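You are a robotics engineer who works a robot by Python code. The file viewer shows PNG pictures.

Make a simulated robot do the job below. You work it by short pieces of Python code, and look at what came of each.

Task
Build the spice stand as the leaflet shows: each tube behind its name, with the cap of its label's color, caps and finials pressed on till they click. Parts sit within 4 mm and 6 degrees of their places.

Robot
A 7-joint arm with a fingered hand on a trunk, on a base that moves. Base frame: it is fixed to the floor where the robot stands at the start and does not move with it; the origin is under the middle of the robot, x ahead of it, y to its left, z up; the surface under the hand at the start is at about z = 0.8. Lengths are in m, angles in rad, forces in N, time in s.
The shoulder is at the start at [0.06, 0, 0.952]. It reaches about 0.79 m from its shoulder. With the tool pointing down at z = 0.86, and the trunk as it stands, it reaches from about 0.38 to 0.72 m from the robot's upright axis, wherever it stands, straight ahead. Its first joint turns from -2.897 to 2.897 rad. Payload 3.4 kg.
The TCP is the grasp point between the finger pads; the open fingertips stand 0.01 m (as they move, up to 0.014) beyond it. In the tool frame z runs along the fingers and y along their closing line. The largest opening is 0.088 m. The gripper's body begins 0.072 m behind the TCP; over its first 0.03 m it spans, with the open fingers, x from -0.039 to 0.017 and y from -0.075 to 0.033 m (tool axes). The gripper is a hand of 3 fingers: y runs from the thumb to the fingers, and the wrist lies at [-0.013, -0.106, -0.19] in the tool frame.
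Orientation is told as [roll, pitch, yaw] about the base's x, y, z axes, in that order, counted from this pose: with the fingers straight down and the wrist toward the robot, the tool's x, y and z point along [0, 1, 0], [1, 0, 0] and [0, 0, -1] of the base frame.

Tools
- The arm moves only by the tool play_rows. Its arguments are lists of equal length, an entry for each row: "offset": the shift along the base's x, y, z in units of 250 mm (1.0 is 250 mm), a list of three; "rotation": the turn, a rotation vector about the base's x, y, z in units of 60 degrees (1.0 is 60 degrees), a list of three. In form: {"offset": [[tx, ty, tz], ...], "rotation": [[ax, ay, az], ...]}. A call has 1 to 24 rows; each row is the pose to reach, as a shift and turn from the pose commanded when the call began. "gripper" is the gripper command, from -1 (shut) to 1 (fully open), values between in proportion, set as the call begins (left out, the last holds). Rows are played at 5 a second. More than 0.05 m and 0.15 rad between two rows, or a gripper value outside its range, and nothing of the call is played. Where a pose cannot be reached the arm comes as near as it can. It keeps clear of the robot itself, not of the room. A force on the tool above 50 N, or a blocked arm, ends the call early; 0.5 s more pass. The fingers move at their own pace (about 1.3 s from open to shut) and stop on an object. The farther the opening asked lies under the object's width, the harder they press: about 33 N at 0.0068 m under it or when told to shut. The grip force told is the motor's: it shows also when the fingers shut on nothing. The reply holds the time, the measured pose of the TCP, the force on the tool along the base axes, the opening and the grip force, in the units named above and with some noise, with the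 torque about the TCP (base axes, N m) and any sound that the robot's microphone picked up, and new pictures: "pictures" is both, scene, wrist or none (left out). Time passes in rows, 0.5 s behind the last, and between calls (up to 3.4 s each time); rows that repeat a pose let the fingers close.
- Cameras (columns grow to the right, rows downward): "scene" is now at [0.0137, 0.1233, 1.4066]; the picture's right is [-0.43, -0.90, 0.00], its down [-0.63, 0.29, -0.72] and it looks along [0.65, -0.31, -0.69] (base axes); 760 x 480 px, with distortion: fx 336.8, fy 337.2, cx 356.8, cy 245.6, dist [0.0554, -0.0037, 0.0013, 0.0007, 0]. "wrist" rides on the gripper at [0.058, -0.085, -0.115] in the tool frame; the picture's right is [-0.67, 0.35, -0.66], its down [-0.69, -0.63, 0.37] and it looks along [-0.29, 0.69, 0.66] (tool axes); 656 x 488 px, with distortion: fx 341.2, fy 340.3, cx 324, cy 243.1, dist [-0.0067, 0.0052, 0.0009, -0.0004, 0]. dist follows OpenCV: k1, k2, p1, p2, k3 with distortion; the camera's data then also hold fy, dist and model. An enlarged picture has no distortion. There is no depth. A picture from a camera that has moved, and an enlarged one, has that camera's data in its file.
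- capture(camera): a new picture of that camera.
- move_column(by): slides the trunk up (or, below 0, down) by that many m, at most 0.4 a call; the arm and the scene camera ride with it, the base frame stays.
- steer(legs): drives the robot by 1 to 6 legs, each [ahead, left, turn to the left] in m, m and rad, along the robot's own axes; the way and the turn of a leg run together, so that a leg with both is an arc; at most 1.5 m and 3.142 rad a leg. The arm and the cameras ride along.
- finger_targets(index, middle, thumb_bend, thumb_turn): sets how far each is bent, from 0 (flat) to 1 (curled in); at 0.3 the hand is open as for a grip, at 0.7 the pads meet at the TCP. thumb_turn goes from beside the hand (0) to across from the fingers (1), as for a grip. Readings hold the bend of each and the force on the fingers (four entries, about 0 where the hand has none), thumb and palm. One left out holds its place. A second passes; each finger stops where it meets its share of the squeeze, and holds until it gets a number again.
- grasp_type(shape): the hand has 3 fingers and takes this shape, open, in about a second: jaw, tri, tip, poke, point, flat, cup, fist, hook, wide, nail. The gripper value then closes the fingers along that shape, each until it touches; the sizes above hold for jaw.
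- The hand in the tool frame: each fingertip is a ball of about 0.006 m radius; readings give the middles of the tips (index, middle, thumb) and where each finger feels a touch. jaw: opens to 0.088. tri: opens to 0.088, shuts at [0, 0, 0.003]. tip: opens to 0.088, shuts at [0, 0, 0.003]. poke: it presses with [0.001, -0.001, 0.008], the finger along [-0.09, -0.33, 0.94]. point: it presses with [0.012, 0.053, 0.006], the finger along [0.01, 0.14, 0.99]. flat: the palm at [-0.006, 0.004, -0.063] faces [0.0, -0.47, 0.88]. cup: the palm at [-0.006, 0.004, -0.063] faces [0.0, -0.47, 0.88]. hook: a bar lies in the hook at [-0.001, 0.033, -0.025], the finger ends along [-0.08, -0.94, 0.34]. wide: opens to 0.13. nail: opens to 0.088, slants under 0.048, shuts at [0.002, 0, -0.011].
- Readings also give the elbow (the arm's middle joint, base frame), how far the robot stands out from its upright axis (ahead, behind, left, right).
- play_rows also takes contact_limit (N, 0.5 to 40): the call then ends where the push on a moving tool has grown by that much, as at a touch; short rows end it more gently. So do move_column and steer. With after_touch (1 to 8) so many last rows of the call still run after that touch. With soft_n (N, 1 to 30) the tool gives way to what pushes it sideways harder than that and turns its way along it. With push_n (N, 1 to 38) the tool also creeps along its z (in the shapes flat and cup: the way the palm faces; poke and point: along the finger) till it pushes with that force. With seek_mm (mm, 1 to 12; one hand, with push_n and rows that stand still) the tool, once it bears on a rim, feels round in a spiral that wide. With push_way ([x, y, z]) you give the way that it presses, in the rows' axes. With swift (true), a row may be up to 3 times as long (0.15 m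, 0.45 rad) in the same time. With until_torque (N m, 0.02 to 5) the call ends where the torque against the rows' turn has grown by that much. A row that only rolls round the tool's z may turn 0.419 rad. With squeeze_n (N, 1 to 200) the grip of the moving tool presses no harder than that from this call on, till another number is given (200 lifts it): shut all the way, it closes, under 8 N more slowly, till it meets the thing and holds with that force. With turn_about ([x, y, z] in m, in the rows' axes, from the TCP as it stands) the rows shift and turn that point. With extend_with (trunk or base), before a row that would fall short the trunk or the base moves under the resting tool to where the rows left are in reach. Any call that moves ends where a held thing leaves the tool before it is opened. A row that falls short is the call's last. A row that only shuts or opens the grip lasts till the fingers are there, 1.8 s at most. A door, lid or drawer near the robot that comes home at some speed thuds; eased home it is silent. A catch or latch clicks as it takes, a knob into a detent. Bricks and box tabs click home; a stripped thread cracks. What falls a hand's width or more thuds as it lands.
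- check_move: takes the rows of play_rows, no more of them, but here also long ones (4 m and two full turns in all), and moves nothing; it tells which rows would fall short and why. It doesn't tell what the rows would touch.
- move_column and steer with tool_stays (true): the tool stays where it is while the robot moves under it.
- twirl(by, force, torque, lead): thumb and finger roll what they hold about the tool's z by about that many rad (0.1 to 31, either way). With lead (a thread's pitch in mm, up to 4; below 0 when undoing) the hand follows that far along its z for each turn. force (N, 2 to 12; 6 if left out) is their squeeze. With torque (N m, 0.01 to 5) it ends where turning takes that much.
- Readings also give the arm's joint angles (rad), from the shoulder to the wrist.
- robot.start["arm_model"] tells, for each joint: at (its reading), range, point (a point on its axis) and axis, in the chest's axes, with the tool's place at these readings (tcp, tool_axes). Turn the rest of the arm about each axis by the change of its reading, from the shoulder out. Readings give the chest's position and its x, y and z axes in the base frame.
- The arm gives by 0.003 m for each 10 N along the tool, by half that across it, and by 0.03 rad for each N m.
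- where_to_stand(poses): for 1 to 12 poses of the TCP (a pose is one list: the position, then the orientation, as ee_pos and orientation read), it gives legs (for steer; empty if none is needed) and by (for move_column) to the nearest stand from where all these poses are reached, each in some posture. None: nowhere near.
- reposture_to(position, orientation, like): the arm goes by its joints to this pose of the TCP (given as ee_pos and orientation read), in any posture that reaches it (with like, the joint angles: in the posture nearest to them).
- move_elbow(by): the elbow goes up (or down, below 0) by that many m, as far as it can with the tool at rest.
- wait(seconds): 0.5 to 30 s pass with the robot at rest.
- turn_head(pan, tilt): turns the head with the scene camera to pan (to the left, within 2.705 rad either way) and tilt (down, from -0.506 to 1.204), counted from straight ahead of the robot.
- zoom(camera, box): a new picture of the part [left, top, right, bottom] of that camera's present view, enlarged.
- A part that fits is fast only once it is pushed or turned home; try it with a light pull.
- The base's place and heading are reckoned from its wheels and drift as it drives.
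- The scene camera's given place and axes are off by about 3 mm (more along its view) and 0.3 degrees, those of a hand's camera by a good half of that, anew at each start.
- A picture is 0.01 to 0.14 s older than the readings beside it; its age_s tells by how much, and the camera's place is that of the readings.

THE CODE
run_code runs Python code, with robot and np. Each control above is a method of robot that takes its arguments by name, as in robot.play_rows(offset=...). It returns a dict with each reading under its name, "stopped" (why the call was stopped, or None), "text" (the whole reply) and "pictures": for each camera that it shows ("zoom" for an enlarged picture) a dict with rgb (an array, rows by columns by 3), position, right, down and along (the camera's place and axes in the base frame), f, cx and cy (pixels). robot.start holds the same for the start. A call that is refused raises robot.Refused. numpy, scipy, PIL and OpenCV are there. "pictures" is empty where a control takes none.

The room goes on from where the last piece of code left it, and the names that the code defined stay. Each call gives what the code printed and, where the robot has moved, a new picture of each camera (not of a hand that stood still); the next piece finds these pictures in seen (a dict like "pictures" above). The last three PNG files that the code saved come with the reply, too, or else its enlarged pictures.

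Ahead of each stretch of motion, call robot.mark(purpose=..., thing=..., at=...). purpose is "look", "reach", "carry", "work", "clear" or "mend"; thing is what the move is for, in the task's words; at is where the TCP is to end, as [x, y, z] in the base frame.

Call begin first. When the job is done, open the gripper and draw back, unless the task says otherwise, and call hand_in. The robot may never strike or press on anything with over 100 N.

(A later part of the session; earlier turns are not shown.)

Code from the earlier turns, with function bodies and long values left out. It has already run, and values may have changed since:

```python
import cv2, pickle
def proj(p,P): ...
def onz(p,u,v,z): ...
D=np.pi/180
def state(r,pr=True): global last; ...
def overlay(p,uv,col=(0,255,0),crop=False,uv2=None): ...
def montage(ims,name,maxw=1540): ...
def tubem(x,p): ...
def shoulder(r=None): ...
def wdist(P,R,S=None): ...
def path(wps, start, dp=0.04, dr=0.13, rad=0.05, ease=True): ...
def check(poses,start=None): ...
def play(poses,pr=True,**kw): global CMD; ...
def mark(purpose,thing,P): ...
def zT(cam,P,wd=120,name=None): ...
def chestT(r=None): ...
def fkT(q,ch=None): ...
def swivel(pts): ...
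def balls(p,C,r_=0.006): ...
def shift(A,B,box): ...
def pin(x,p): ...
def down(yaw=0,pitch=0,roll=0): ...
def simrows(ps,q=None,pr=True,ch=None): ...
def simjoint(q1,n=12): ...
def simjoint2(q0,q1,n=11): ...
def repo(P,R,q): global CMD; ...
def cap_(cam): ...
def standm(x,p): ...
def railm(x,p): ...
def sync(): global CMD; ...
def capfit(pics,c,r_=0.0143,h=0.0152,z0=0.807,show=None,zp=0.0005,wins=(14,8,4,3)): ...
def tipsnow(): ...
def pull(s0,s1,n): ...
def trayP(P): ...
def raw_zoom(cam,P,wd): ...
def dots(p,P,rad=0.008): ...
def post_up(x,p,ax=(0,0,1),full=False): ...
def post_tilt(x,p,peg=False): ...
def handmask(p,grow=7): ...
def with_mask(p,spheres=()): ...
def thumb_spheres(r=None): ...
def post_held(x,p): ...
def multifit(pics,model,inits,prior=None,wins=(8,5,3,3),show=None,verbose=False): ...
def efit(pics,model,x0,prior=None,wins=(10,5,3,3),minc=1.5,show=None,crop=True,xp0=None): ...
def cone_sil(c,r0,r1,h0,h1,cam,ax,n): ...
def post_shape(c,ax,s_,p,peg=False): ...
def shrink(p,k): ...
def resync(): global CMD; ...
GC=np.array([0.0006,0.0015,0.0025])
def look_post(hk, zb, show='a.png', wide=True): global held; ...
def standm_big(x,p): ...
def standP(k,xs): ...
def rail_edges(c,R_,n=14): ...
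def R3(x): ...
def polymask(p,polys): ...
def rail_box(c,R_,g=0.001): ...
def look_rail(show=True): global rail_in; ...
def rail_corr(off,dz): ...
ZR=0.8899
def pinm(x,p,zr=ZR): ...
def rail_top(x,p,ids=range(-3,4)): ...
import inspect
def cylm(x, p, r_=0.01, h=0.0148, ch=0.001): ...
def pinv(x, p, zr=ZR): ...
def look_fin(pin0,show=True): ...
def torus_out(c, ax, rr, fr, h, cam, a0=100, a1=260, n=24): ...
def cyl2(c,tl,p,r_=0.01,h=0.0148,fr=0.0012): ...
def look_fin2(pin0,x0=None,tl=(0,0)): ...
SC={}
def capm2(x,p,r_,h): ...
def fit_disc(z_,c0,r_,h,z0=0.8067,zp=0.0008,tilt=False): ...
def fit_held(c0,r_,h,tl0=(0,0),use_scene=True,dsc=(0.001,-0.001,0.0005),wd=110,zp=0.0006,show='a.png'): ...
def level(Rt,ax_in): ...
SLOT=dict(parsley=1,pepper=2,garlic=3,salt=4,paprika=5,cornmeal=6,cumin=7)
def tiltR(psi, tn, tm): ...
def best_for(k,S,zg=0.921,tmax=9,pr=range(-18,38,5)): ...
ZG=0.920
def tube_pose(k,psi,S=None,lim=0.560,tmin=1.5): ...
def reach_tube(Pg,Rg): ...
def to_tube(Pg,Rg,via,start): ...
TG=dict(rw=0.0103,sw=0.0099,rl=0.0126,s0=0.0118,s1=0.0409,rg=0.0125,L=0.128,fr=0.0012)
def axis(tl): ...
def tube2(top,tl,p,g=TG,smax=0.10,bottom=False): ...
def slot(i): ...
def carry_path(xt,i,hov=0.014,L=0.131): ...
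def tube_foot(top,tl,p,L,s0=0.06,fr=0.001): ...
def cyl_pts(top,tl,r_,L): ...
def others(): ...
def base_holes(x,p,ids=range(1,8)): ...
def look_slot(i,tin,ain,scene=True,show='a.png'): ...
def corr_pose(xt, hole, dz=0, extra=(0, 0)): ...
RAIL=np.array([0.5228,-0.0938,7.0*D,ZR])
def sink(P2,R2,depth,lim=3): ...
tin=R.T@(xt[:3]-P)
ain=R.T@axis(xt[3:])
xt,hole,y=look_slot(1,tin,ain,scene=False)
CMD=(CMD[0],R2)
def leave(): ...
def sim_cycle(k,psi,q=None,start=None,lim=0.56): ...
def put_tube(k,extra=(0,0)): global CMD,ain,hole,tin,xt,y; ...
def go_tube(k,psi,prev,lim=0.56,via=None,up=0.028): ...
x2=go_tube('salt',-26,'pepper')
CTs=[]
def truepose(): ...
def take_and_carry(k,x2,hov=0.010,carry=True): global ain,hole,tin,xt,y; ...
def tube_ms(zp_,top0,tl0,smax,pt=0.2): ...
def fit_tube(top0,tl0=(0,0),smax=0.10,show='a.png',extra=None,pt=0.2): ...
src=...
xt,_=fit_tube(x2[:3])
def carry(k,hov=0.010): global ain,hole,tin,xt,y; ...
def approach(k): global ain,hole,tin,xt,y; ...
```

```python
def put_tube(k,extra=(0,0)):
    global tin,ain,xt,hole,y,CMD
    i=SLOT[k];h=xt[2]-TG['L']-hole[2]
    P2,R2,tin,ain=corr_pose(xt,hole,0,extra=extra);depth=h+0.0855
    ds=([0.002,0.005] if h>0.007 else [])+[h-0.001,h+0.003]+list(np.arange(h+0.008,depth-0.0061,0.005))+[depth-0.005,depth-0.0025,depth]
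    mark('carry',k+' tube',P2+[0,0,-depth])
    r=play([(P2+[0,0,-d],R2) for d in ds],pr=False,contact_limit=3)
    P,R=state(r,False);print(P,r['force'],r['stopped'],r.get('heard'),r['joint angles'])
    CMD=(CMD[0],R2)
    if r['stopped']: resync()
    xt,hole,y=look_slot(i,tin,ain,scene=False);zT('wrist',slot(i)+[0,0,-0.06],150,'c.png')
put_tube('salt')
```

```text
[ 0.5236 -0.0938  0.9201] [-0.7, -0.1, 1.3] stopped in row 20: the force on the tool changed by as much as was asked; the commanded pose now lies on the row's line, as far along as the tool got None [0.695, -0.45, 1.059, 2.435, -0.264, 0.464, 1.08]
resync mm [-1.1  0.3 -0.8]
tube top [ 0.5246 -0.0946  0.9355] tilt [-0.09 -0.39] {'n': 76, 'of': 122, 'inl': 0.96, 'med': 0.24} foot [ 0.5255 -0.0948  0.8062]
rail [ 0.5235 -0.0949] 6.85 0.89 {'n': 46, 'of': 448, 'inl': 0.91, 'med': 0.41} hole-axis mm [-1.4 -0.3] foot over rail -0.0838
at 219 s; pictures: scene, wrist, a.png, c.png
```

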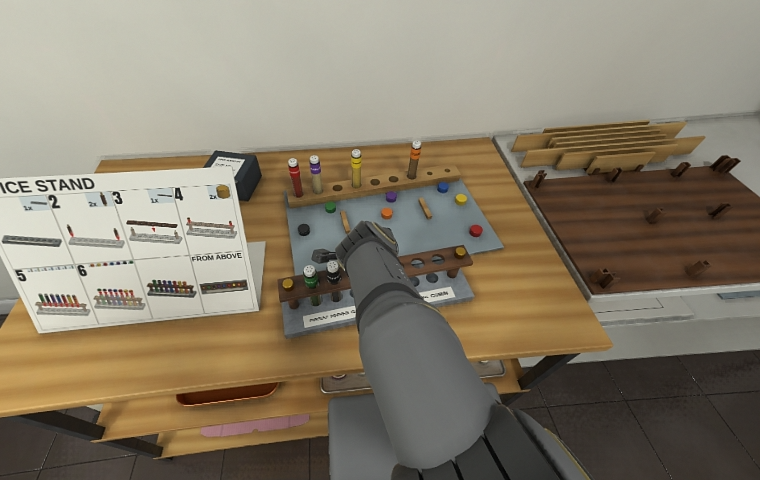

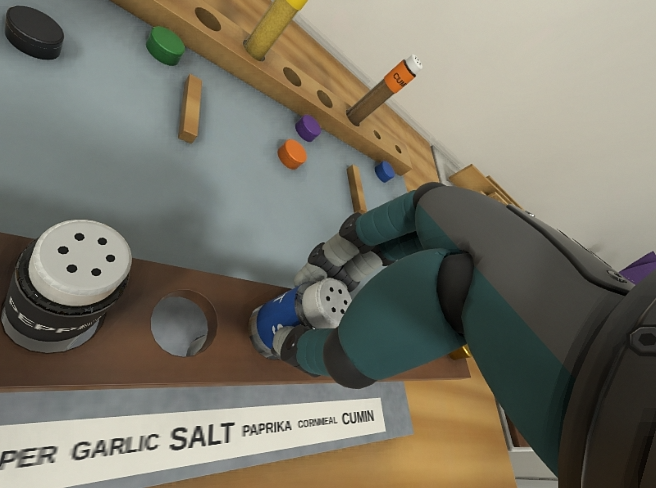

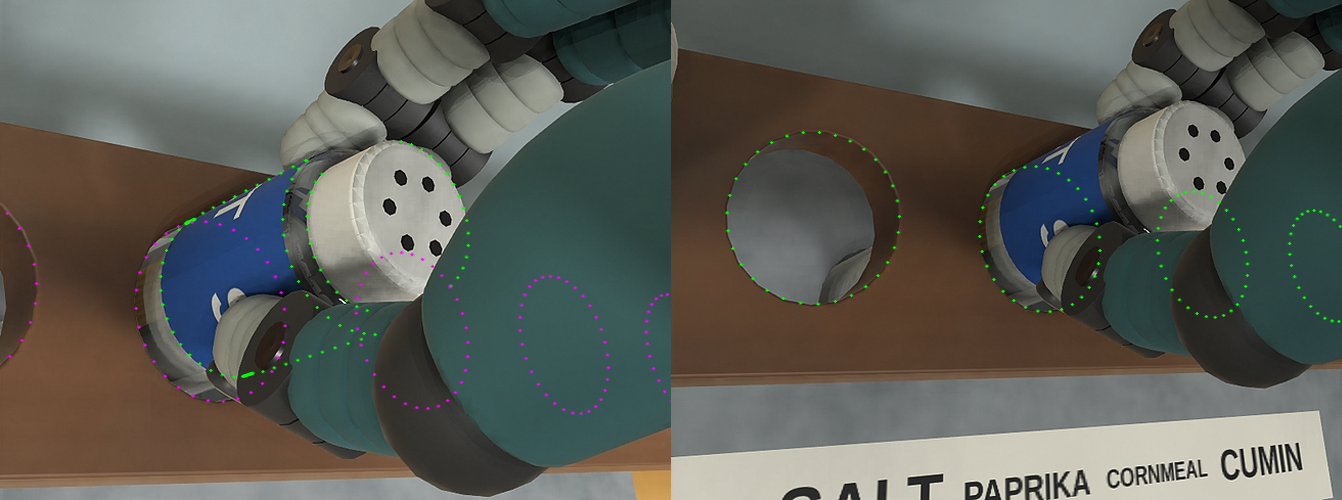

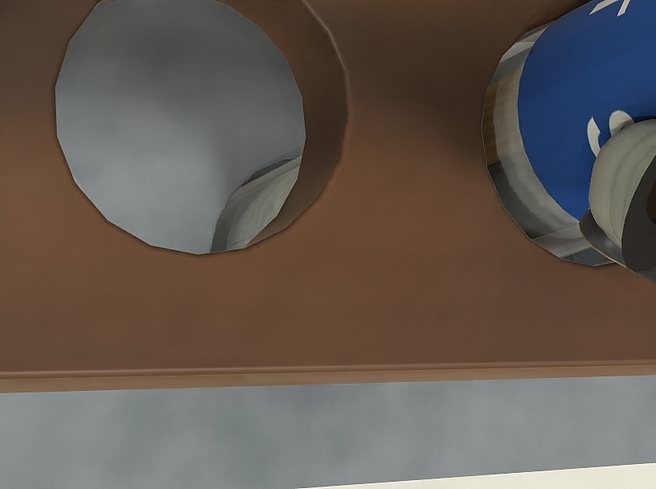

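```python
placed=[1,2,4]
def shift_ch(dm):
    ch=chestT();return (ch[0]+[0,dm,0],)+tuple(ch[1:])
def sim_all(dm,psis,q=None):
    ch0=chestT();ch1=shift_ch(dm);S1=shoulder()+[0,dm,0]
    Pg,Rg=tube_pose('cumin',psis[0]);lv=leave()
    ps=lv+to_tube(Pg,Rg,[(lv[-1][0]+[0.05,0,0.028],lv[-1][1])],lv[-1]);qs=simrows(ps,pr=False);simrows(ps[-1:],qs[-1])
    b=np.r_[slot(7)[:2],ZG-0.002]-Rg@GC
    p2=path([(Pg+[0,0,0.028],Rg),(Pg+[-0.1,-0.02,0.09],Rg),(b+[0.05,-dm,0.1],Rg)],(Pg,Rg));q=simrows(p2,qs[-1],pr=False)[-1]
    q=simrows(path([(b+[0,0,0.1],Rg),(b,Rg)],(b+[0.05,0,0.1],Rg),dp=0.05,ease=False),q,ch=ch1)[-1]
    for k,psi in zip(('cornmeal','paprika','garlic'),psis[1:]):
        st=(b+[0,0,0.032],Rg);Pg,Rg=tube_pose(k,psi,S=S1)
        ps=[st]+to_tube(Pg,Rg,[(st[0]+[0.05,0,0.028],st[1])],st);qs=simrows(ps,q,pr=False,ch=ch1);simrows(ps[-1:],qs[-1],ch=ch1)
        b=np.r_[slot(SLOT[k])[:2],ZG-0.002]-Rg@GC
        p2=path([(Pg+[0,0,0.028],Rg),(Pg+[-0.1,0,0.09],Rg),(b+[0.07,0,0.1],Rg),(b+[0,0,0.1],Rg)],(Pg,Rg));q2=simrows(p2,qs[-1],pr=False,ch=ch1)
        q=simrows(path([(b,Rg)],p2[-1],dp=0.05,ease=False),q2[-1],ch=ch1)[-1]
        print('   max dq',np.abs(np.diff(qs+q2,axis=0)).max().round(2))
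sim_all(0.15,(-3,7,15,30))
```

```text
cumin psi -3 tilt 7.0 far 0.559 near 0.238
[ 0.864 -0.241  0.922] [ 0.48  1.13  0.92  0.79 -0.97  0.73  0.25] elb [ 0.423 -0.259  1.1  ] sw -47 err 0.0
[ 0.548 -0.223  1.015] [ 2.24  0.78  1.92  2.05 -0.67  0.69 -0.07] elb [ 0.111 -0.177  1.2  ] sw -50 err 0.0
[ 0.537 -0.223  0.97 ] [ 2.27  0.79  1.84  2.17 -0.72  0.56 -0.08] elb [ 0.104 -0.178  1.196] sw -49 err 0.0
[ 0.537 -0.223  0.92 ] [ 2.2   0.76  1.68  2.24 -0.79  0.4  -0.06] elb [ 0.117 -0.182  1.198] sw -46 err 0.0
cornmeal psi 7 tilt 3.0 far 0.559 near 0.306
[ 0.844 -0.085  0.922] [ 0.55  1.16  1.09  0.79 -0.96  0.85  0.01] elb [ 0.419 -0.123  1.095] sw -56 err 0.0
[ 0.532 -0.18   0.97 ] [ 2.18  0.91  1.91  2.18 -0.8   0.73 -0.08] elb [ 0.107 -0.201  1.176] sw -56 err 0.0
[ 0.532 -0.18   0.92 ] [ 2.15  0.89  1.76  2.27 -0.89  0.58 -0.06] elb [ 0.114 -0.204  1.176] sw -53 err 0.0
   max dq 0.26
paprika psi 15 tilt 1.5 far 0.545 near 0.294
[0.825 0.071 0.922] [ 0.37  1.1   1.1   0.95 -1.08  0.85  0.25] elb [ 0.428 -0.078  1.111] sw -54 err 0.0
[ 0.527 -0.138  0.97 ] [ 2.09  1.03  1.97  2.23 -0.9   0.85 -0.03] elb [ 0.114 -0.224  1.151] sw -64 err 0.0
[ 0.527 -0.138  0.92 ] [ 2.08  1.02  1.83  2.32 -1.    0.71 -0.01] elb [ 0.117 -0.227  1.149] sw -62 err 0.0
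   max dq 0.22
garlic psi 30 tilt 2.5 far 0.56 near 0.267
[0.832 0.019 0.922] [ 0.47  1.27  1.36  0.79 -1.06  0.97 -0.28] elb [ 0.433 -0.104  1.076] sw -72 err 0.0
[ 0.516 -0.052  0.97 ] [ 1.92  1.16  2.06  2.34 -0.97  0.93  0.01] elb [ 0.142 -0.249  1.125] sw -71 err 0.0
[ 0.516 -0.052  0.92 ] [ 1.93  1.16  1.91  2.43 -1.09  0.79  0.03] elb [ 0.141 -0.25   1.121] sw -69 err 0.0
   max dq 0.26
at 219 s; pictures: none, as the robot has not moved
```

```python
x2=go_tube('cumin',-3,'salt')
P,R=truepose();print((R.T@(x2[:3]-[0,0,0.0185]-P)-GC)*1000)
```

```text
cumin psi -3 tilt 7.0 far 0.559 near 0.238
min q2 -0.48 max dq 0.26 end [ 0.48  1.13  0.92  0.79 -0.97  0.73  0.25]
check: every row is in reach
left [0.6, -0.7, 0.0] None None 0.0406
t 225.8 TCP [ 0.8639 -0.2416  0.9214] rpy [ 0.2 -7.  -3.2] F [-0.7, 0.3, 0.2] M [0.02, 0.01, 0.0] gap 0.0405 grip 0.0 stopped None
  q [0.496, 1.134, 0.962, 0.796, -1.026, 0.744, 0.274] elbow [ 0.422 -0.262  1.097] chest [ 0.1333 -0.1706  1.0051] hd -0.11
   {"joints allow a turn about the tool's z of": [0.698, -0.349]}
  off cmd mm [ 0.2 -0.7 -0.9] deg [-0.2  -0.05 -0.19]
tube top [ 0.867  -0.241   0.9363] tilt [-0.03 -0.12] {'n': 114, 'of': 122, 'inl': 0.98, 'med': 0.19} top in tool [ 0.0025  0.0055 -0.0149]
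grip point in tool - GC mm [0.2 1.  1.4]
[1.8887 1.7613 0.9917]
at 226 s; pictures: scene, wrist, a.png
```

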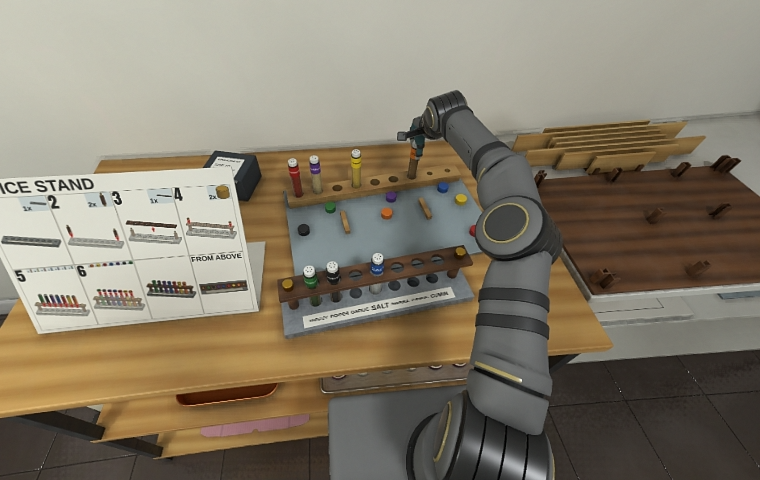

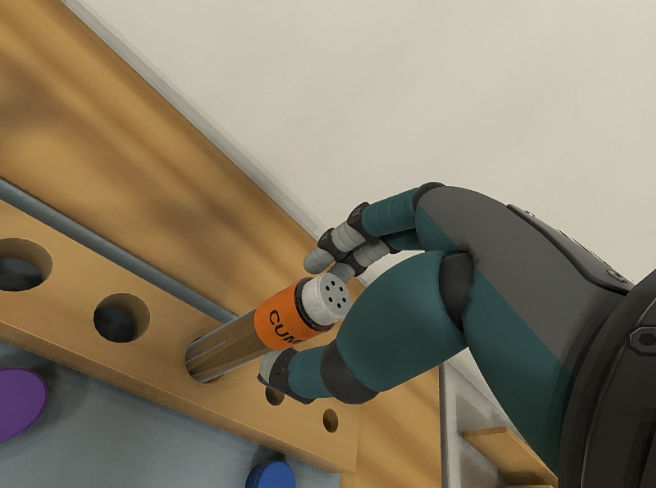

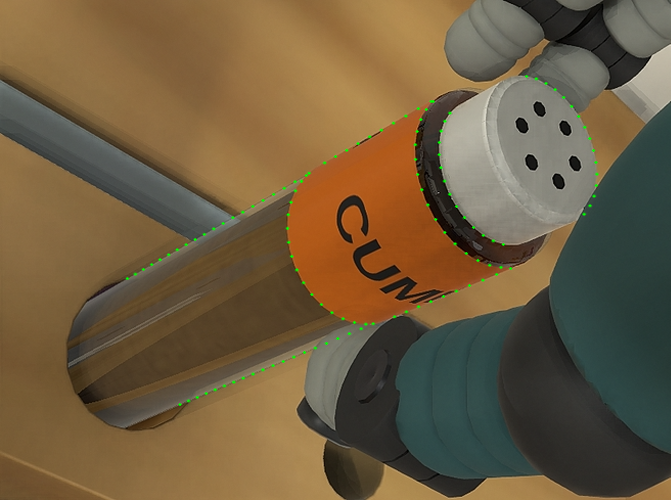

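```python
u_=np.unique(np.round(CTs,5),axis=0);print(u_,u_.mean(0));CT=u_.mean(0)
def grip_tube(k,x2):
    global xt
    mark('reach',k+' tube',CMD[0])
    r=play([CMD],pr=False,gripper=-1,squeeze_n=15);print('grip',r['finger_gap'],r['finger_force'],r['finger forces'],r['force'],r['t'])
    xt,_=fit_tube(x2[:3]);return 0.012<r['finger_gap']<0.024 and np.abs(xt[3:]).max()<3*D and r['finger_force']>5
if grip_tube('cumin',x2):
    P,R=truepose();tin=R.T@(xt[:3]-P);ain=R.T@axis(xt[3:]);Rc=level(CMD[1],ain);P0=CMD[0];R0_=CMD[1]
    tgt=slot(7)+[0.05,-0.15,0.02+TG['L']]-Rc@tin
    a=[(P0+[0,0,0.006],R0_),(P0+[0,0,0.016],R0_),(P0+[0,0,0.029],R0_)]
    ps=a+path([(P0+[-0.012,0,0.045],R0_),(P0+[-0.09,-0.03,0.085],Rc),(tgt,Rc)],a[-1],dp=0.04,rad=0.05)
    qs=simrows(ps,pr=False);print(qs[-1].round(2))
    if 'every row is in reach' in check(ps):
        mark('carry','cumin tube',np.r_[slot(7)[:2],0.919]);r=play(ps)
```

```text
[[ 0.059  -0.0809 -0.1157]
 [ 0.0597 -0.0819 -0.1132]
 [ 0.0598 -0.0818 -0.1131]
 [ 0.0609 -0.0817 -0.1139]
 [ 0.0615 -0.0796 -0.1148]
 [ 0.0617 -0.0819 -0.114 ]] [ 0.0604 -0.0813 -0.1141]
grip 0.0188 14.3 [5.4, 6.4, 0.1, 0.1, 12.0, 0.0] [0.4, 0.8, 0.4] 227.8
tube top [ 0.8672 -0.2407  0.9365] tilt [-0.32 -0.01] {'n': 98, 'of': 122, 'inl': 1.0, 'med': 0.14} top in tool [ 0.0019  0.0056 -0.0155]
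[ 2.03  0.76  1.82  1.91 -0.72  0.72 -0.01]
check: every row is in reach
t 231.4 TCP [ 0.5835 -0.3742  1.0226] rpy [ 0.3 -7.2 -3.2] F [0.0, -1.1, -0.7] M [-0.03, 0.02, 0.0] gap 0.0184 grip 15.0 stopped None
  q [2.035, 0.763, 1.82, 1.915, -0.737, 0.719, 0.005] elbow [ 0.145 -0.341  1.2  ] chest [ 0.1327 -0.17    1.0049] hd -0.12
   {'touch': [[0.0066, 0.0129, 0.0026], [-0.0056, 0.0128, 0.0028], [0.0019, -0.0097, 0.0037]], "joints allow a turn about the tool's z of": [2.618, -1.92]}
  off cmd mm [-1.3 -0.2 -0.5] deg [-0.21 -0.13 -0.18]
at 231 s; pictures: scene, wrist, a.png
```

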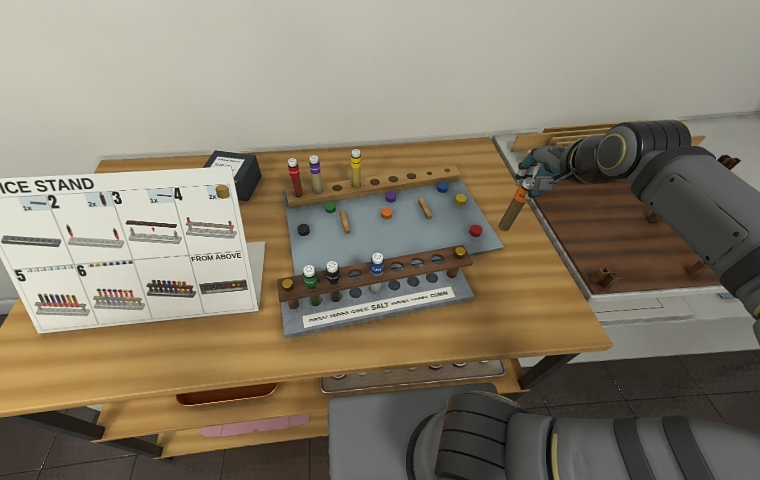

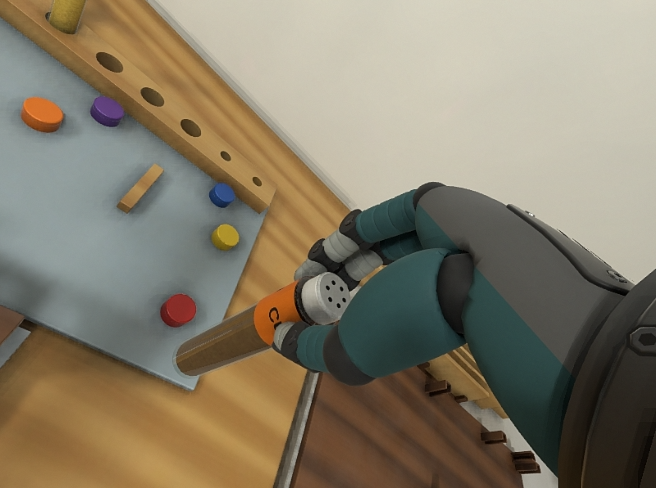

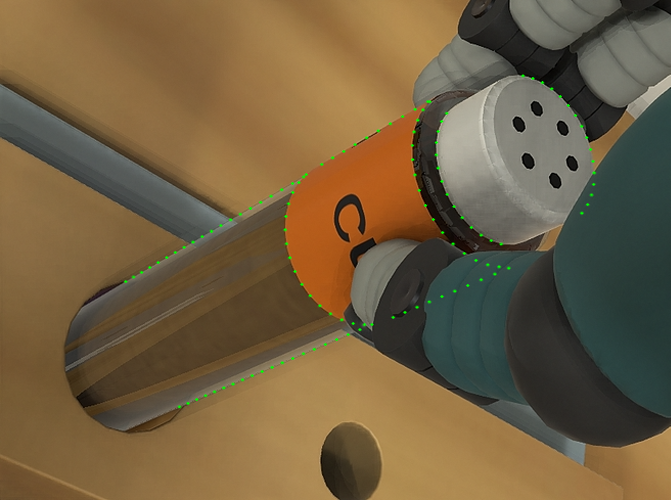

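```python
ims=[]
ps_=cap_('scene')
for k,uv in dict(orange=(387,212),purple=(391,196),blue=(443,187),yellow=(461,198),red=(476,230),green=(330,206),black=(304,229)).items():
    c0=onz(ps_,*uv,0.818);z_=zT('scene',np.r_[c0[:2],0.814],40)
    x,inf=fit_disc(z_,c0[:2],0.0143,0.0152,zp=0.0002);print(k,x,inf);SC[k]=x[:2]
    ims.append(cv2.resize(overlay(z_,proj(z_,capm2(x,z_,0.0143,0.0152)[0]),crop=True),None,fx=0.6,fy=0.6))
montage(ims,'a.png')
zs=zT('scene',[0.75,-0.14,0.81],260,'b.png');ZTRAY=zs
zs2=zT('scene',[0.52,-0.094,0.87],220,'c.png')
mark('carry','cumin tube',np.r_[slot(7)[:2],0.919])
r=robot.steer(legs=[[0,0.15,0]]);CMD=(state(r)[0],CMD[1]);resync();print(r['robot x, y, heading'],shoulder())
```

```text
orange [ 0.7471 -0.1538  0.8067] {'n': 68, 'of': 68, 'inl': 0.81, 'med': 0.48}
purple [ 0.8068 -0.175   0.8067] {'n': 68, 'of': 68, 'inl': 0.87, 'med': 0.42}
blue [ 0.8286 -0.3229  0.8067] {'n': 68, 'of': 68, 'inl': 0.88, 'med': 0.52}
yellow [ 0.7769 -0.3579  0.8067] {'n': 68, 'of': 68, 'inl': 0.75, 'med': 0.44}
red [ 0.6662 -0.3631  0.8066] {'n': 68, 'of': 68, 'inl': 0.81, 'med': 0.56}
green [ 0.7842 -0.0092  0.8067] {'n': 68, 'of': 68, 'inl': 0.79, 'med': 0.56}
black [0.7126 0.0607 0.8067] {'n': 68, 'of': 68, 'inl': 0.79, 'med': 0.49}
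t 233.1 TCP [ 0.5846 -0.2229  1.0227] rpy [ 0.3 -7.2 -3.2] F [-0.1, 0.2, -1.0] M [-0.02, -0.02, 0.03] gap 0.0185 grip 14.8 stopped None
  q [2.032, 0.763, 1.819, 1.915, -0.737, 0.717, 0.005] elbow [ 0.146 -0.189  1.199] chest [ 0.1343 -0.0198  1.0052] hd -0.13
   {'touch': [[0.006, 0.0131, 0.0013], [-0.0064, 0.0123, 0.0027], [0.0009, -0.0113, 0.0037]]}
resync mm [0.2 0.1 0.7]
[0.1399, -0.008, 0.098] [ 0.1948 -0.0203  1.0055]
at 233 s; pictures: scene, wrist, a.png, b.png, c.png
```

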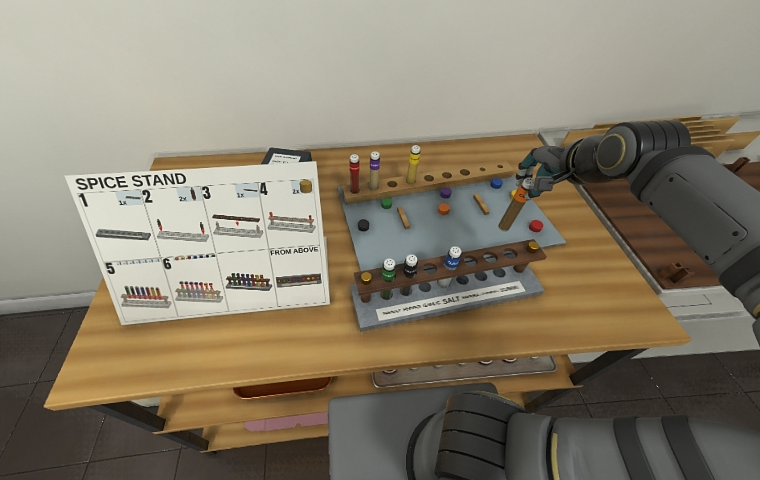

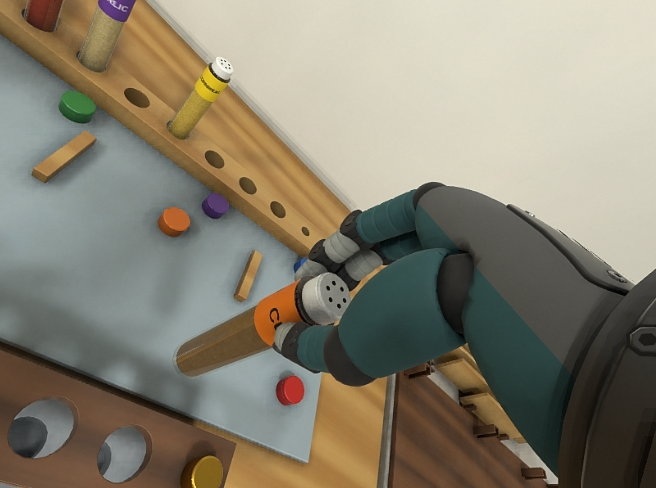

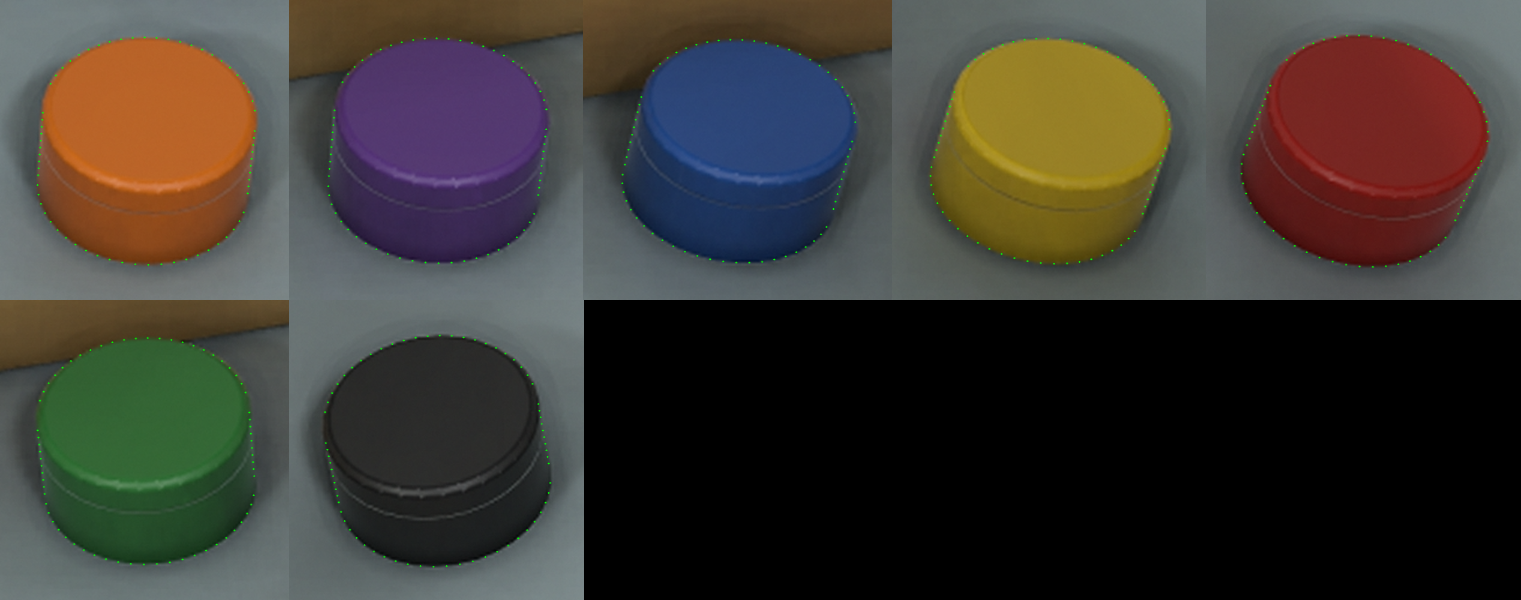

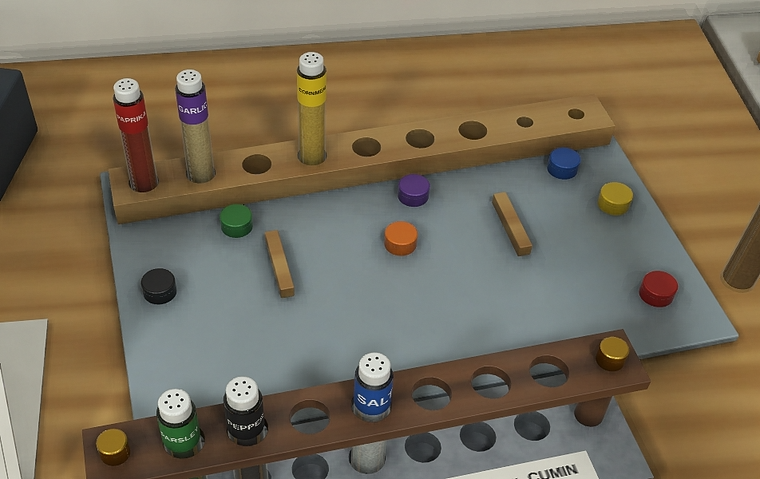

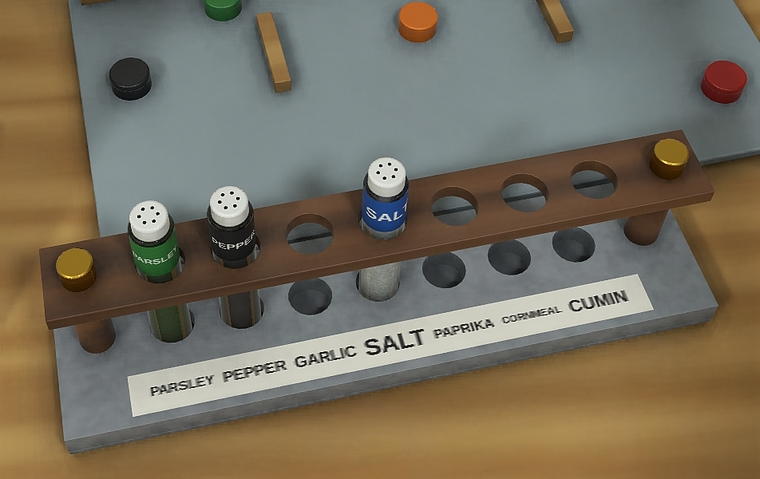

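```python
def survey(tubes):
    global RAIL
    zs=zT('scene',slot(4),200);zs=polymask(zs,[cyl_pts(np.r_[slot(j)[:2],0.945],(0,0),0.016,0.06) for j in placed])
    ys,i4=efit([zs],rail_top,RAIL,prior=[1,1,1,1e-4],wins=(12,8,4,3));print('rail',ys[:2],ys[2]/D,i4)
    for k in tubes:
        z_=zT('scene',np.r_[SC[k],0.91],50)
        x,inf=efit([z_],tubem,np.r_[SC[k],0.8977,0.9267,0.9385,0.0126,0.0103,0.9286],prior=[1,1,0.0003,0.0003,0.0003,0.0002,0.0002,0.0005],wins=(30,20,12,8,4,3));print(k,x[:2],((x[:2]-SC[k])*1000).round(1),inf);SC[k]=x[:2]
    return ys
ys=survey(['cornmeal','garlic','paprika'])
P,R=truepose();a0=R@ain
xt,_=fit_tube(P+R@tin,(-a0[1],a0[0]),smax=0.12)
zr=with_mask(zT('wrist',slot(7)+[0,0.02,0],200));y,i2=efit([zr],rail_top,RAIL,prior=[1,1,0.003,0.002],wins=(24,14,8,4,3),show='b.png');print('wrist rail',y[:2],y[2]/D,y[3],i2)
```

```text
rail [ 0.5227 -0.0932] 6.949791190461921 {'n': 128, 'of': 224, 'inl': 0.97, 'med': 0.16}
cornmeal [ 0.8457 -0.0836] [-0.1  0.7] {'n': 74, 'of': 74, 'inl': 0.96, 'med': 0.18}
garlic [0.8326 0.0205] [-0.1  0.6] {'n': 74, 'of': 74, 'inl': 0.97, 'med': 0.16}
paprika [0.826  0.0724] [-0.1  0.6] {'n': 74, 'of': 74, 'inl': 1.0, 'med': 0.12}
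tube top [ 0.587  -0.2215  1.0394] tilt [ 0.97 -1.81] {'n': 98, 'of': 122, 'inl': 1.0, 'med': 0.46} top in tool [ 0.0017  0.0047 -0.0161]
wrist rail [ 0.5228 -0.0926] 6.905614178188791 0.8896632398345841 {'n': 64, 'of': 224, 'inl': 0.8, 'med': 0.44}
at 233 s; pictures: a.png, b.png
```

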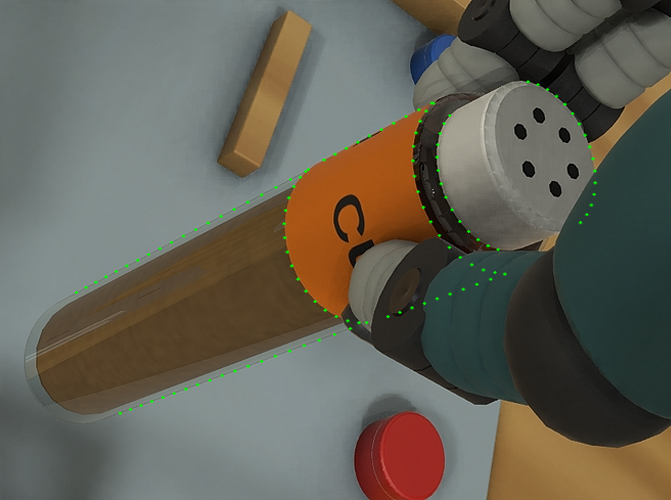

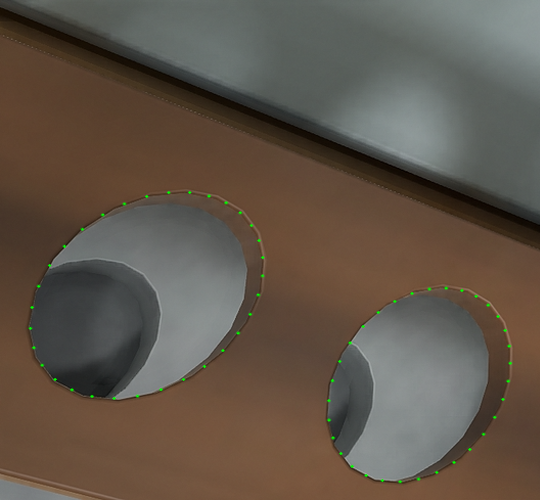

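```python
RAIL=np.array([0.5228,-0.0930,6.95*D,ZR])
h=xt[2]-TG['L']-ZR
P2,R2,tin,ain=corr_pose(xt,slot(7),-(h-0.005))
ps=path([(P2+[0.012,0,0.007],R2),(P2,R2)],CMD,dp=0.025,rad=0.01)
if 'every row is in reach' in check(ps+[(P2-[0,0,0.09],R2)]):
    mark('carry','cumin tube',np.r_[slot(7)[:2],0.919]);r=play(ps)
    xt,hole,y=look_slot(7,tin,ain,scene=False)
```

```text
check: every row is in reach
t 234.3 TCP [ 0.5354 -0.2238  1.0069] rpy [-0.9 -5.5 -3.1] F [0.3, 0.4, -1.2] M [0.01, 0.0, 0.02] gap 0.018 grip 15.0 stopped None
  q [2.258, 0.819, 1.948, 2.08, -0.752, 0.731, -0.021] elbow [ 0.103 -0.18   1.19 ] chest [ 0.1342 -0.0201  1.0052] hd -0.12
   {'touch': [[0.0067, 0.0137, 0.002], [-0.006, 0.0121, 0.0031], [0.0006, -0.0106, 0.0029]], "joints allow a turn about the tool's z of": [3.142, -2.269]}
  off cmd mm [-0.4 -0.7 -1.3] deg [-0.29 -0.22 -0.24]
tube top [ 0.5395 -0.2217  1.0237] tilt [-0.35 -0.54] {'n': 170, 'of': 194, 'inl': 0.98, 'med': 0.24} foot [ 0.5407 -0.2225  0.8944]
rail [ 0.5241 -0.0923] 6.9 0.8893 {'n': 93, 'of': 448, 'inl': 0.89, 'med': 0.29} hole-axis mm [-1.1  1.7] foot over rail 0.0051
at 234 s; pictures: scene, wrist, a.png
```

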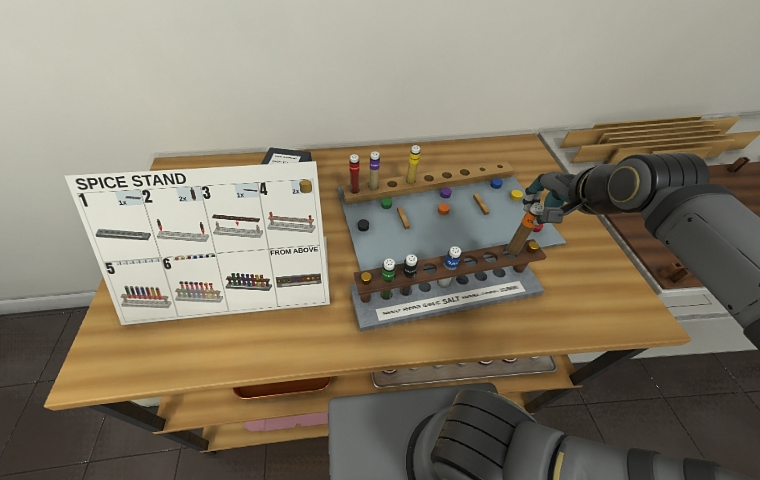

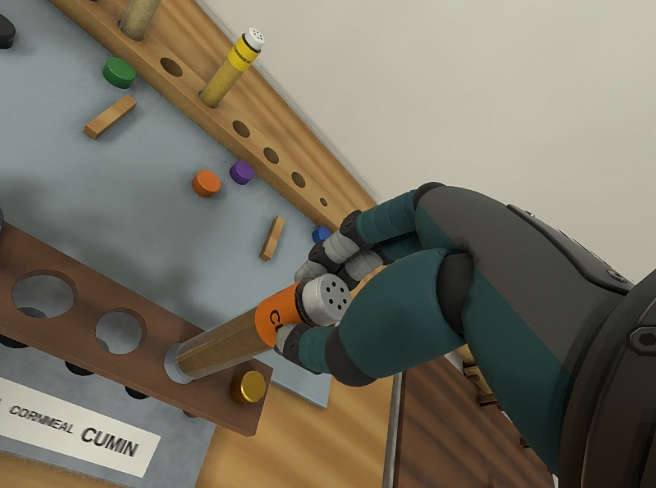

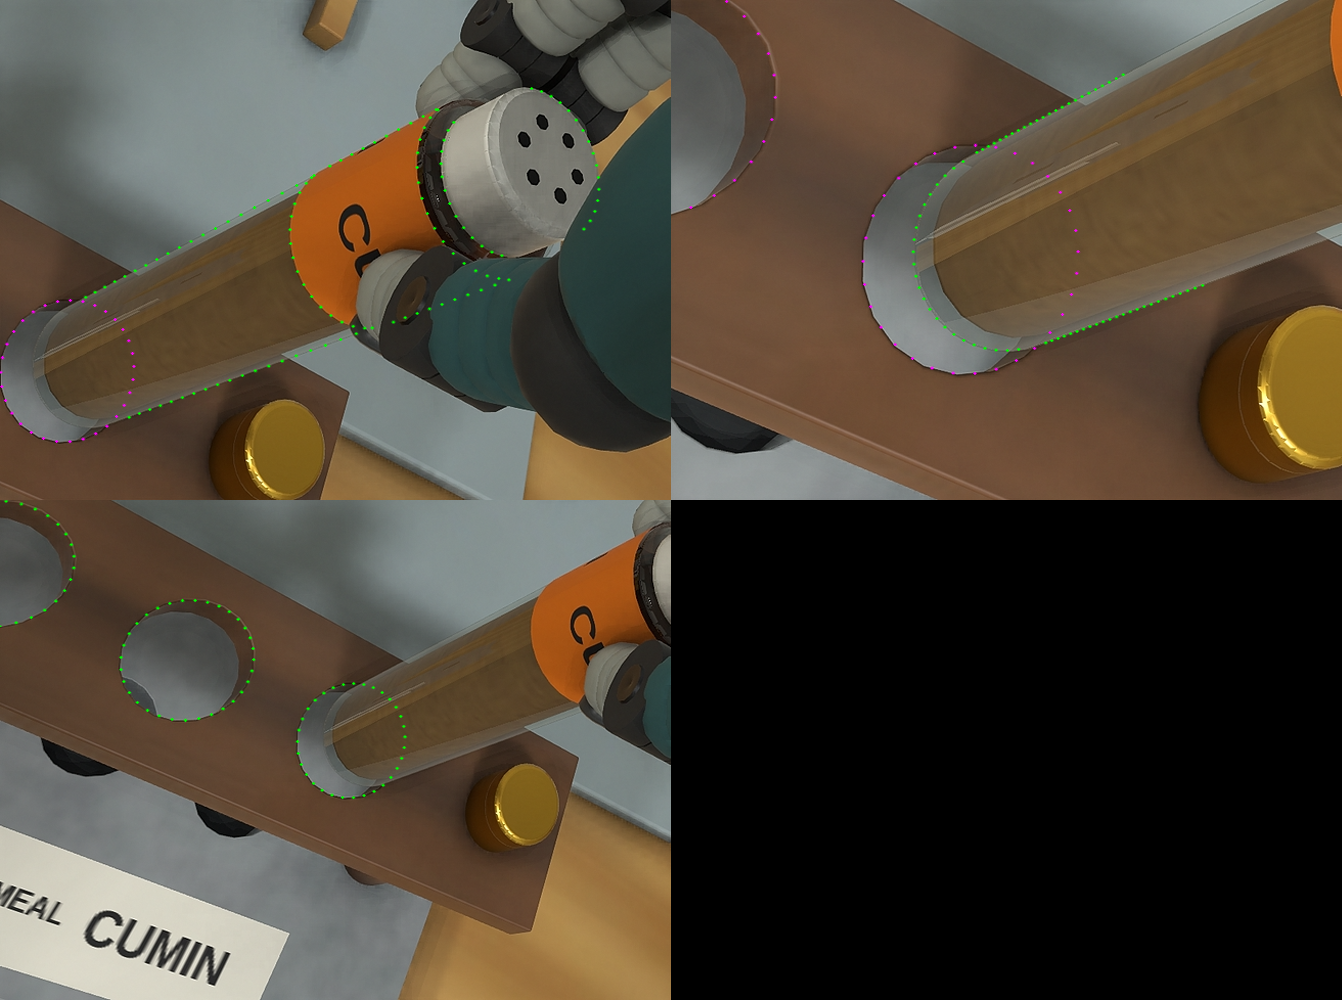

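```python
def put_tube(k,extra=(0,0)):
    global tin,ain,xt,hole,y,CMD
    i=SLOT[k];h=xt[2]-TG['L']-hole[2]
    P2,R2,tin,ain=corr_pose(xt,hole,0,extra=extra);depth=h+0.0855
    ds=([0.002,0.005] if h>0.007 else [0.001] if h>0.004 else [])+[h-0.001,h+0.003]+list(np.arange(h+0.008,depth-0.0061,0.005))+[depth-0.005,depth-0.0025,depth]
    mark('carry',k+' tube',P2+[0,0,-depth])
    r=play([(P2+[0,0,-d],R2) for d in ds],pr=False,contact_limit=3)
    P,R=state(r,False);print(P,r['force'],r['stopped'],r.get('heard'),r['joint angles'])
    CMD=(CMD[0],R2)
    if r['stopped']: resync()
    xt,hole,y=look_slot(i,tin,ain,scene=False);zT('scene',slot(i)+[0,0,-0.02],110,'c.png')
put_tube('cumin')
```

```text
[ 0.5354 -0.222   0.9191] [0.0, -0.2, 1.6] stopped in row 21: the force on the tool changed by as much as was asked; the commanded pose now lies on the row's line, as far along as the tool got None [2.175, 0.771, 1.684, 2.224, -0.857, 0.463, 0.012]
resync mm [ 0.7 -0.1  0.5]
tube top [ 0.5391 -0.2214  0.9357] tilt [ 0.28 -0.16] {'n': 79, 'of': 122, 'inl': 0.99, 'med': 0.23} foot [ 0.5394 -0.2208  0.8064]
rail [ 0.5226 -0.0931] 7.08 0.8901 {'n': 48, 'of': 448, 'inl': 0.94, 'med': 0.39} hole-axis mm [-0.6 -0.5] foot over rail -0.0837
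at 239 s; pictures: scene, wrist, a.png, c.png
```

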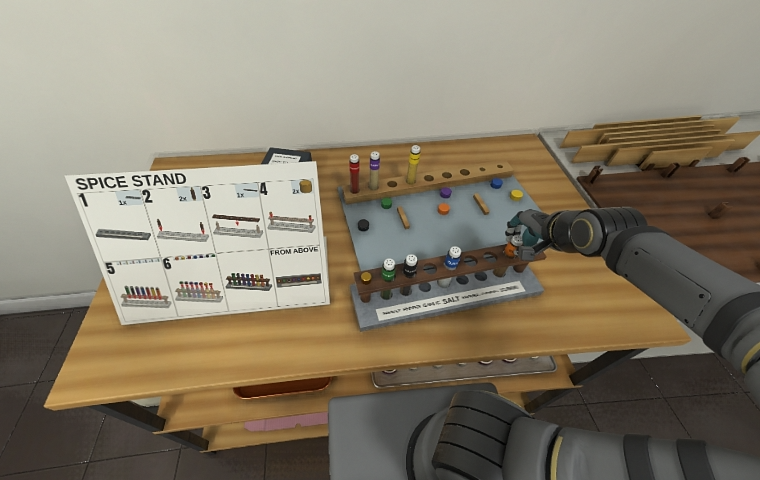

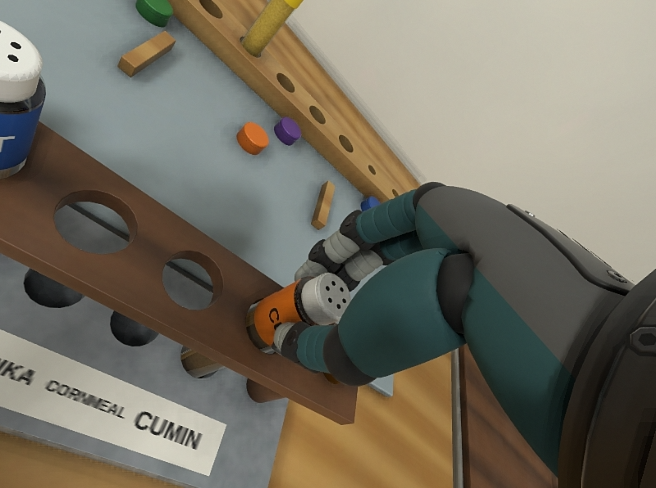

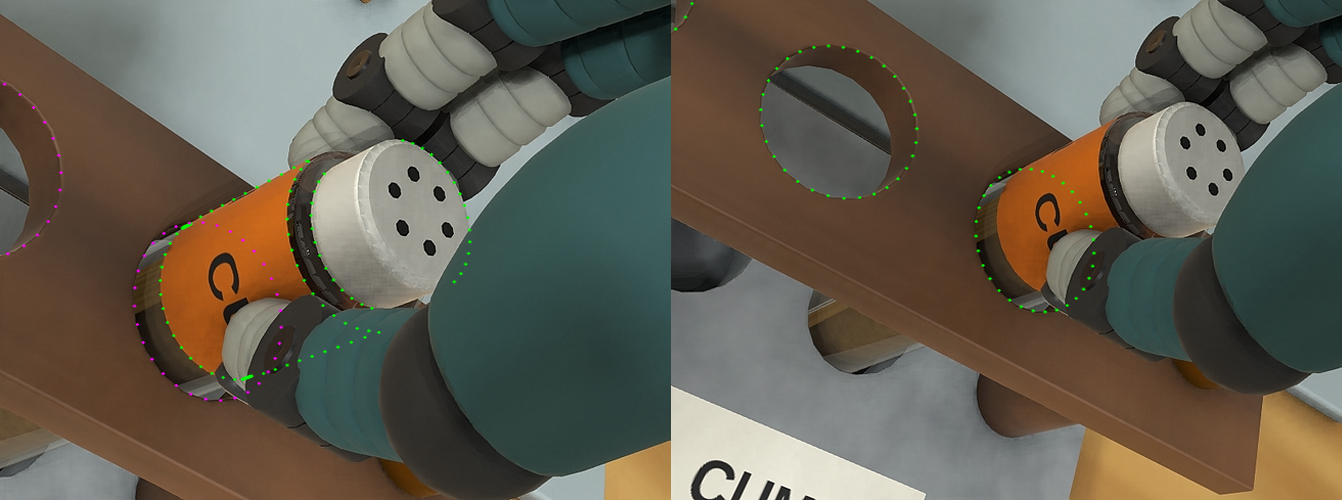

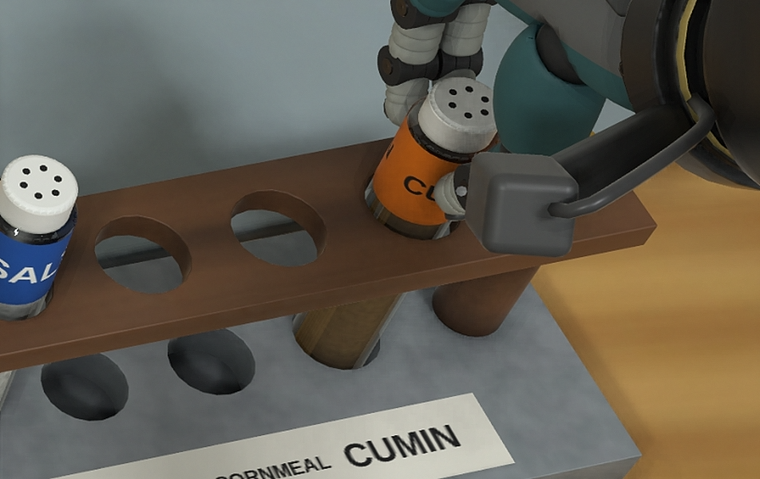

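```python
placed=[1,2,4,7]
for k in ('cornmeal','garlic','paprika'): SC[k]=SC[k]+[0.001,0]
x2=go_tube('cornmeal',7,'cumin')
P,R=truepose();print((R.T@(x2[:3]-[0,0,0.0185]-P)-GC)*1000)
```

```text
cornmeal psi 7 tilt 3.0 far 0.559 near 0.306
min q2 0.71 max dq 0.23 end [ 0.55  1.18  1.13  0.79 -1.01  0.86  0.02]
check: every row is in reach
left [0.0, 0.0, 0.7] None None 0.0407
t 244.9 TCP [ 0.8455 -0.0841  0.9226] rpy [-0.3 -3.   6.5] F [0.2, -0.5, 0.7] M [0.03, 0.02, 0.01] gap 0.0407 grip 0.0 stopped None
  q [0.538, 1.15, 1.049, 0.787, -0.929, 0.836, 0.01] elbow [ 0.419 -0.121  1.095] chest [ 0.1339 -0.0195  1.0052] hd -0.12
   {"joints allow a turn about the tool's z of": [0.873, -0.349]}
  off cmd mm [0.4 0.3 0.2] deg [ 0.03 -0.06 -0.46]
tube top [ 0.8474 -0.0826  0.9376] tilt [-0.02 -0.02] {'n': 115, 'of': 122, 'inl': 0.98, 'med': 0.19} top in tool [ 0.0012  0.0026 -0.0155]
grip point in tool - GC mm [0.7 0.3 1.1]
[0.6687 0.0817 0.512 ]
at 245 s; pictures: scene, wrist, a.png
```

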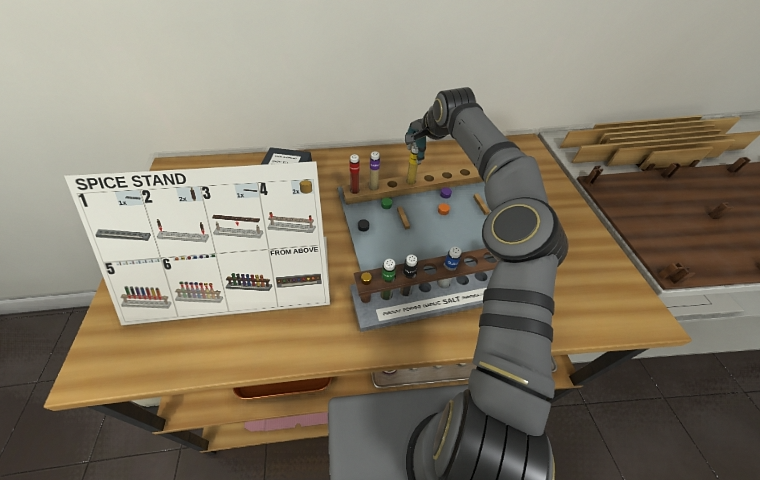

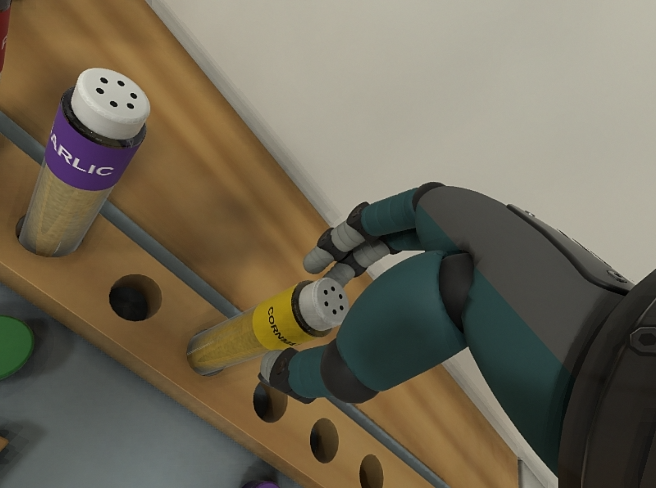

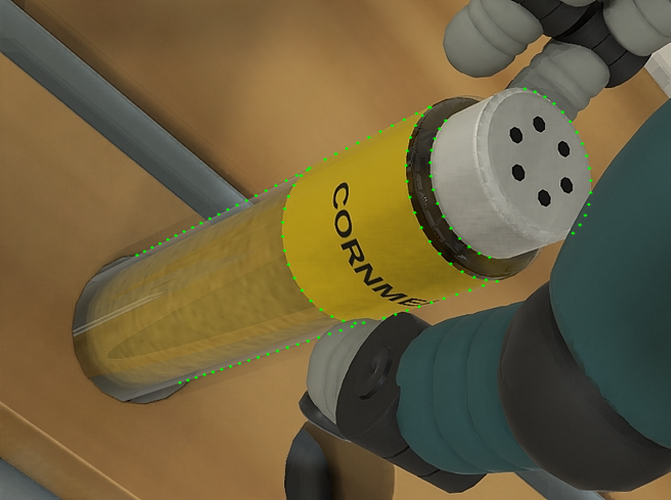

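```python
if grip_tube('cornmeal',x2): print(carry('cornmeal'))
```

```text
grip 0.0191 15.5 [6.9, 6.0, 0.0, 0.0, 12.6, 0.0] [-0.2, 0.3, 0.5] 247.5
tube top [ 0.8479 -0.0811  0.9383] tilt [-0.75  0.79] {'n': 97, 'of': 122, 'inl': 0.99, 'med': 0.11} top in tool [ 0.0016  0.0046 -0.0168]
end q [ 2.21  0.9   2.01  2.1  -0.7   0.83 -0.12] max dq 0.27 near 0.3043258988591971
check: every row is in reach
t 251.5 TCP [ 0.53   -0.1809  1.0117] rpy [-0.1 -3.8  6.6] F [0.0, 0.0, -0.2] M [0.0, -0.01, -0.02] gap 0.0191 grip 15.1 stopped None
  q [2.215, 0.89, 2.011, 2.105, -0.707, 0.826, -0.113] elbow [ 0.102 -0.193  1.181] chest [ 0.1337 -0.0203  1.006 ] hd -0.12
   {'touch': [[0.0047, 0.0127, 0.003], [-0.0054, 0.0127, 0.0029], [0.0002, -0.0108, 0.0022]], "joints allow a turn about the tool's z of": [3.316, -2.269]}
  off cmd mm [-0.1 -0.4 -0.4] deg [-0.38  0.08 -0.39]
tube top [ 0.5329 -0.1804  1.0284] tilt [-0.6   0.08] {'n': 170, 'of': 194, 'inl': 0.95, 'med': 0.17} foot [ 0.5327 -0.1817  0.8991]
rail [ 0.5233 -0.0932] 6.97 0.8895 {'n': 78, 'of': 448, 'inl': 0.95, 'med': 0.3} hole-axis mm [1.2 2.9] foot over rail 0.0096
True
at 252 s; pictures: scene, wrist, a.png
```

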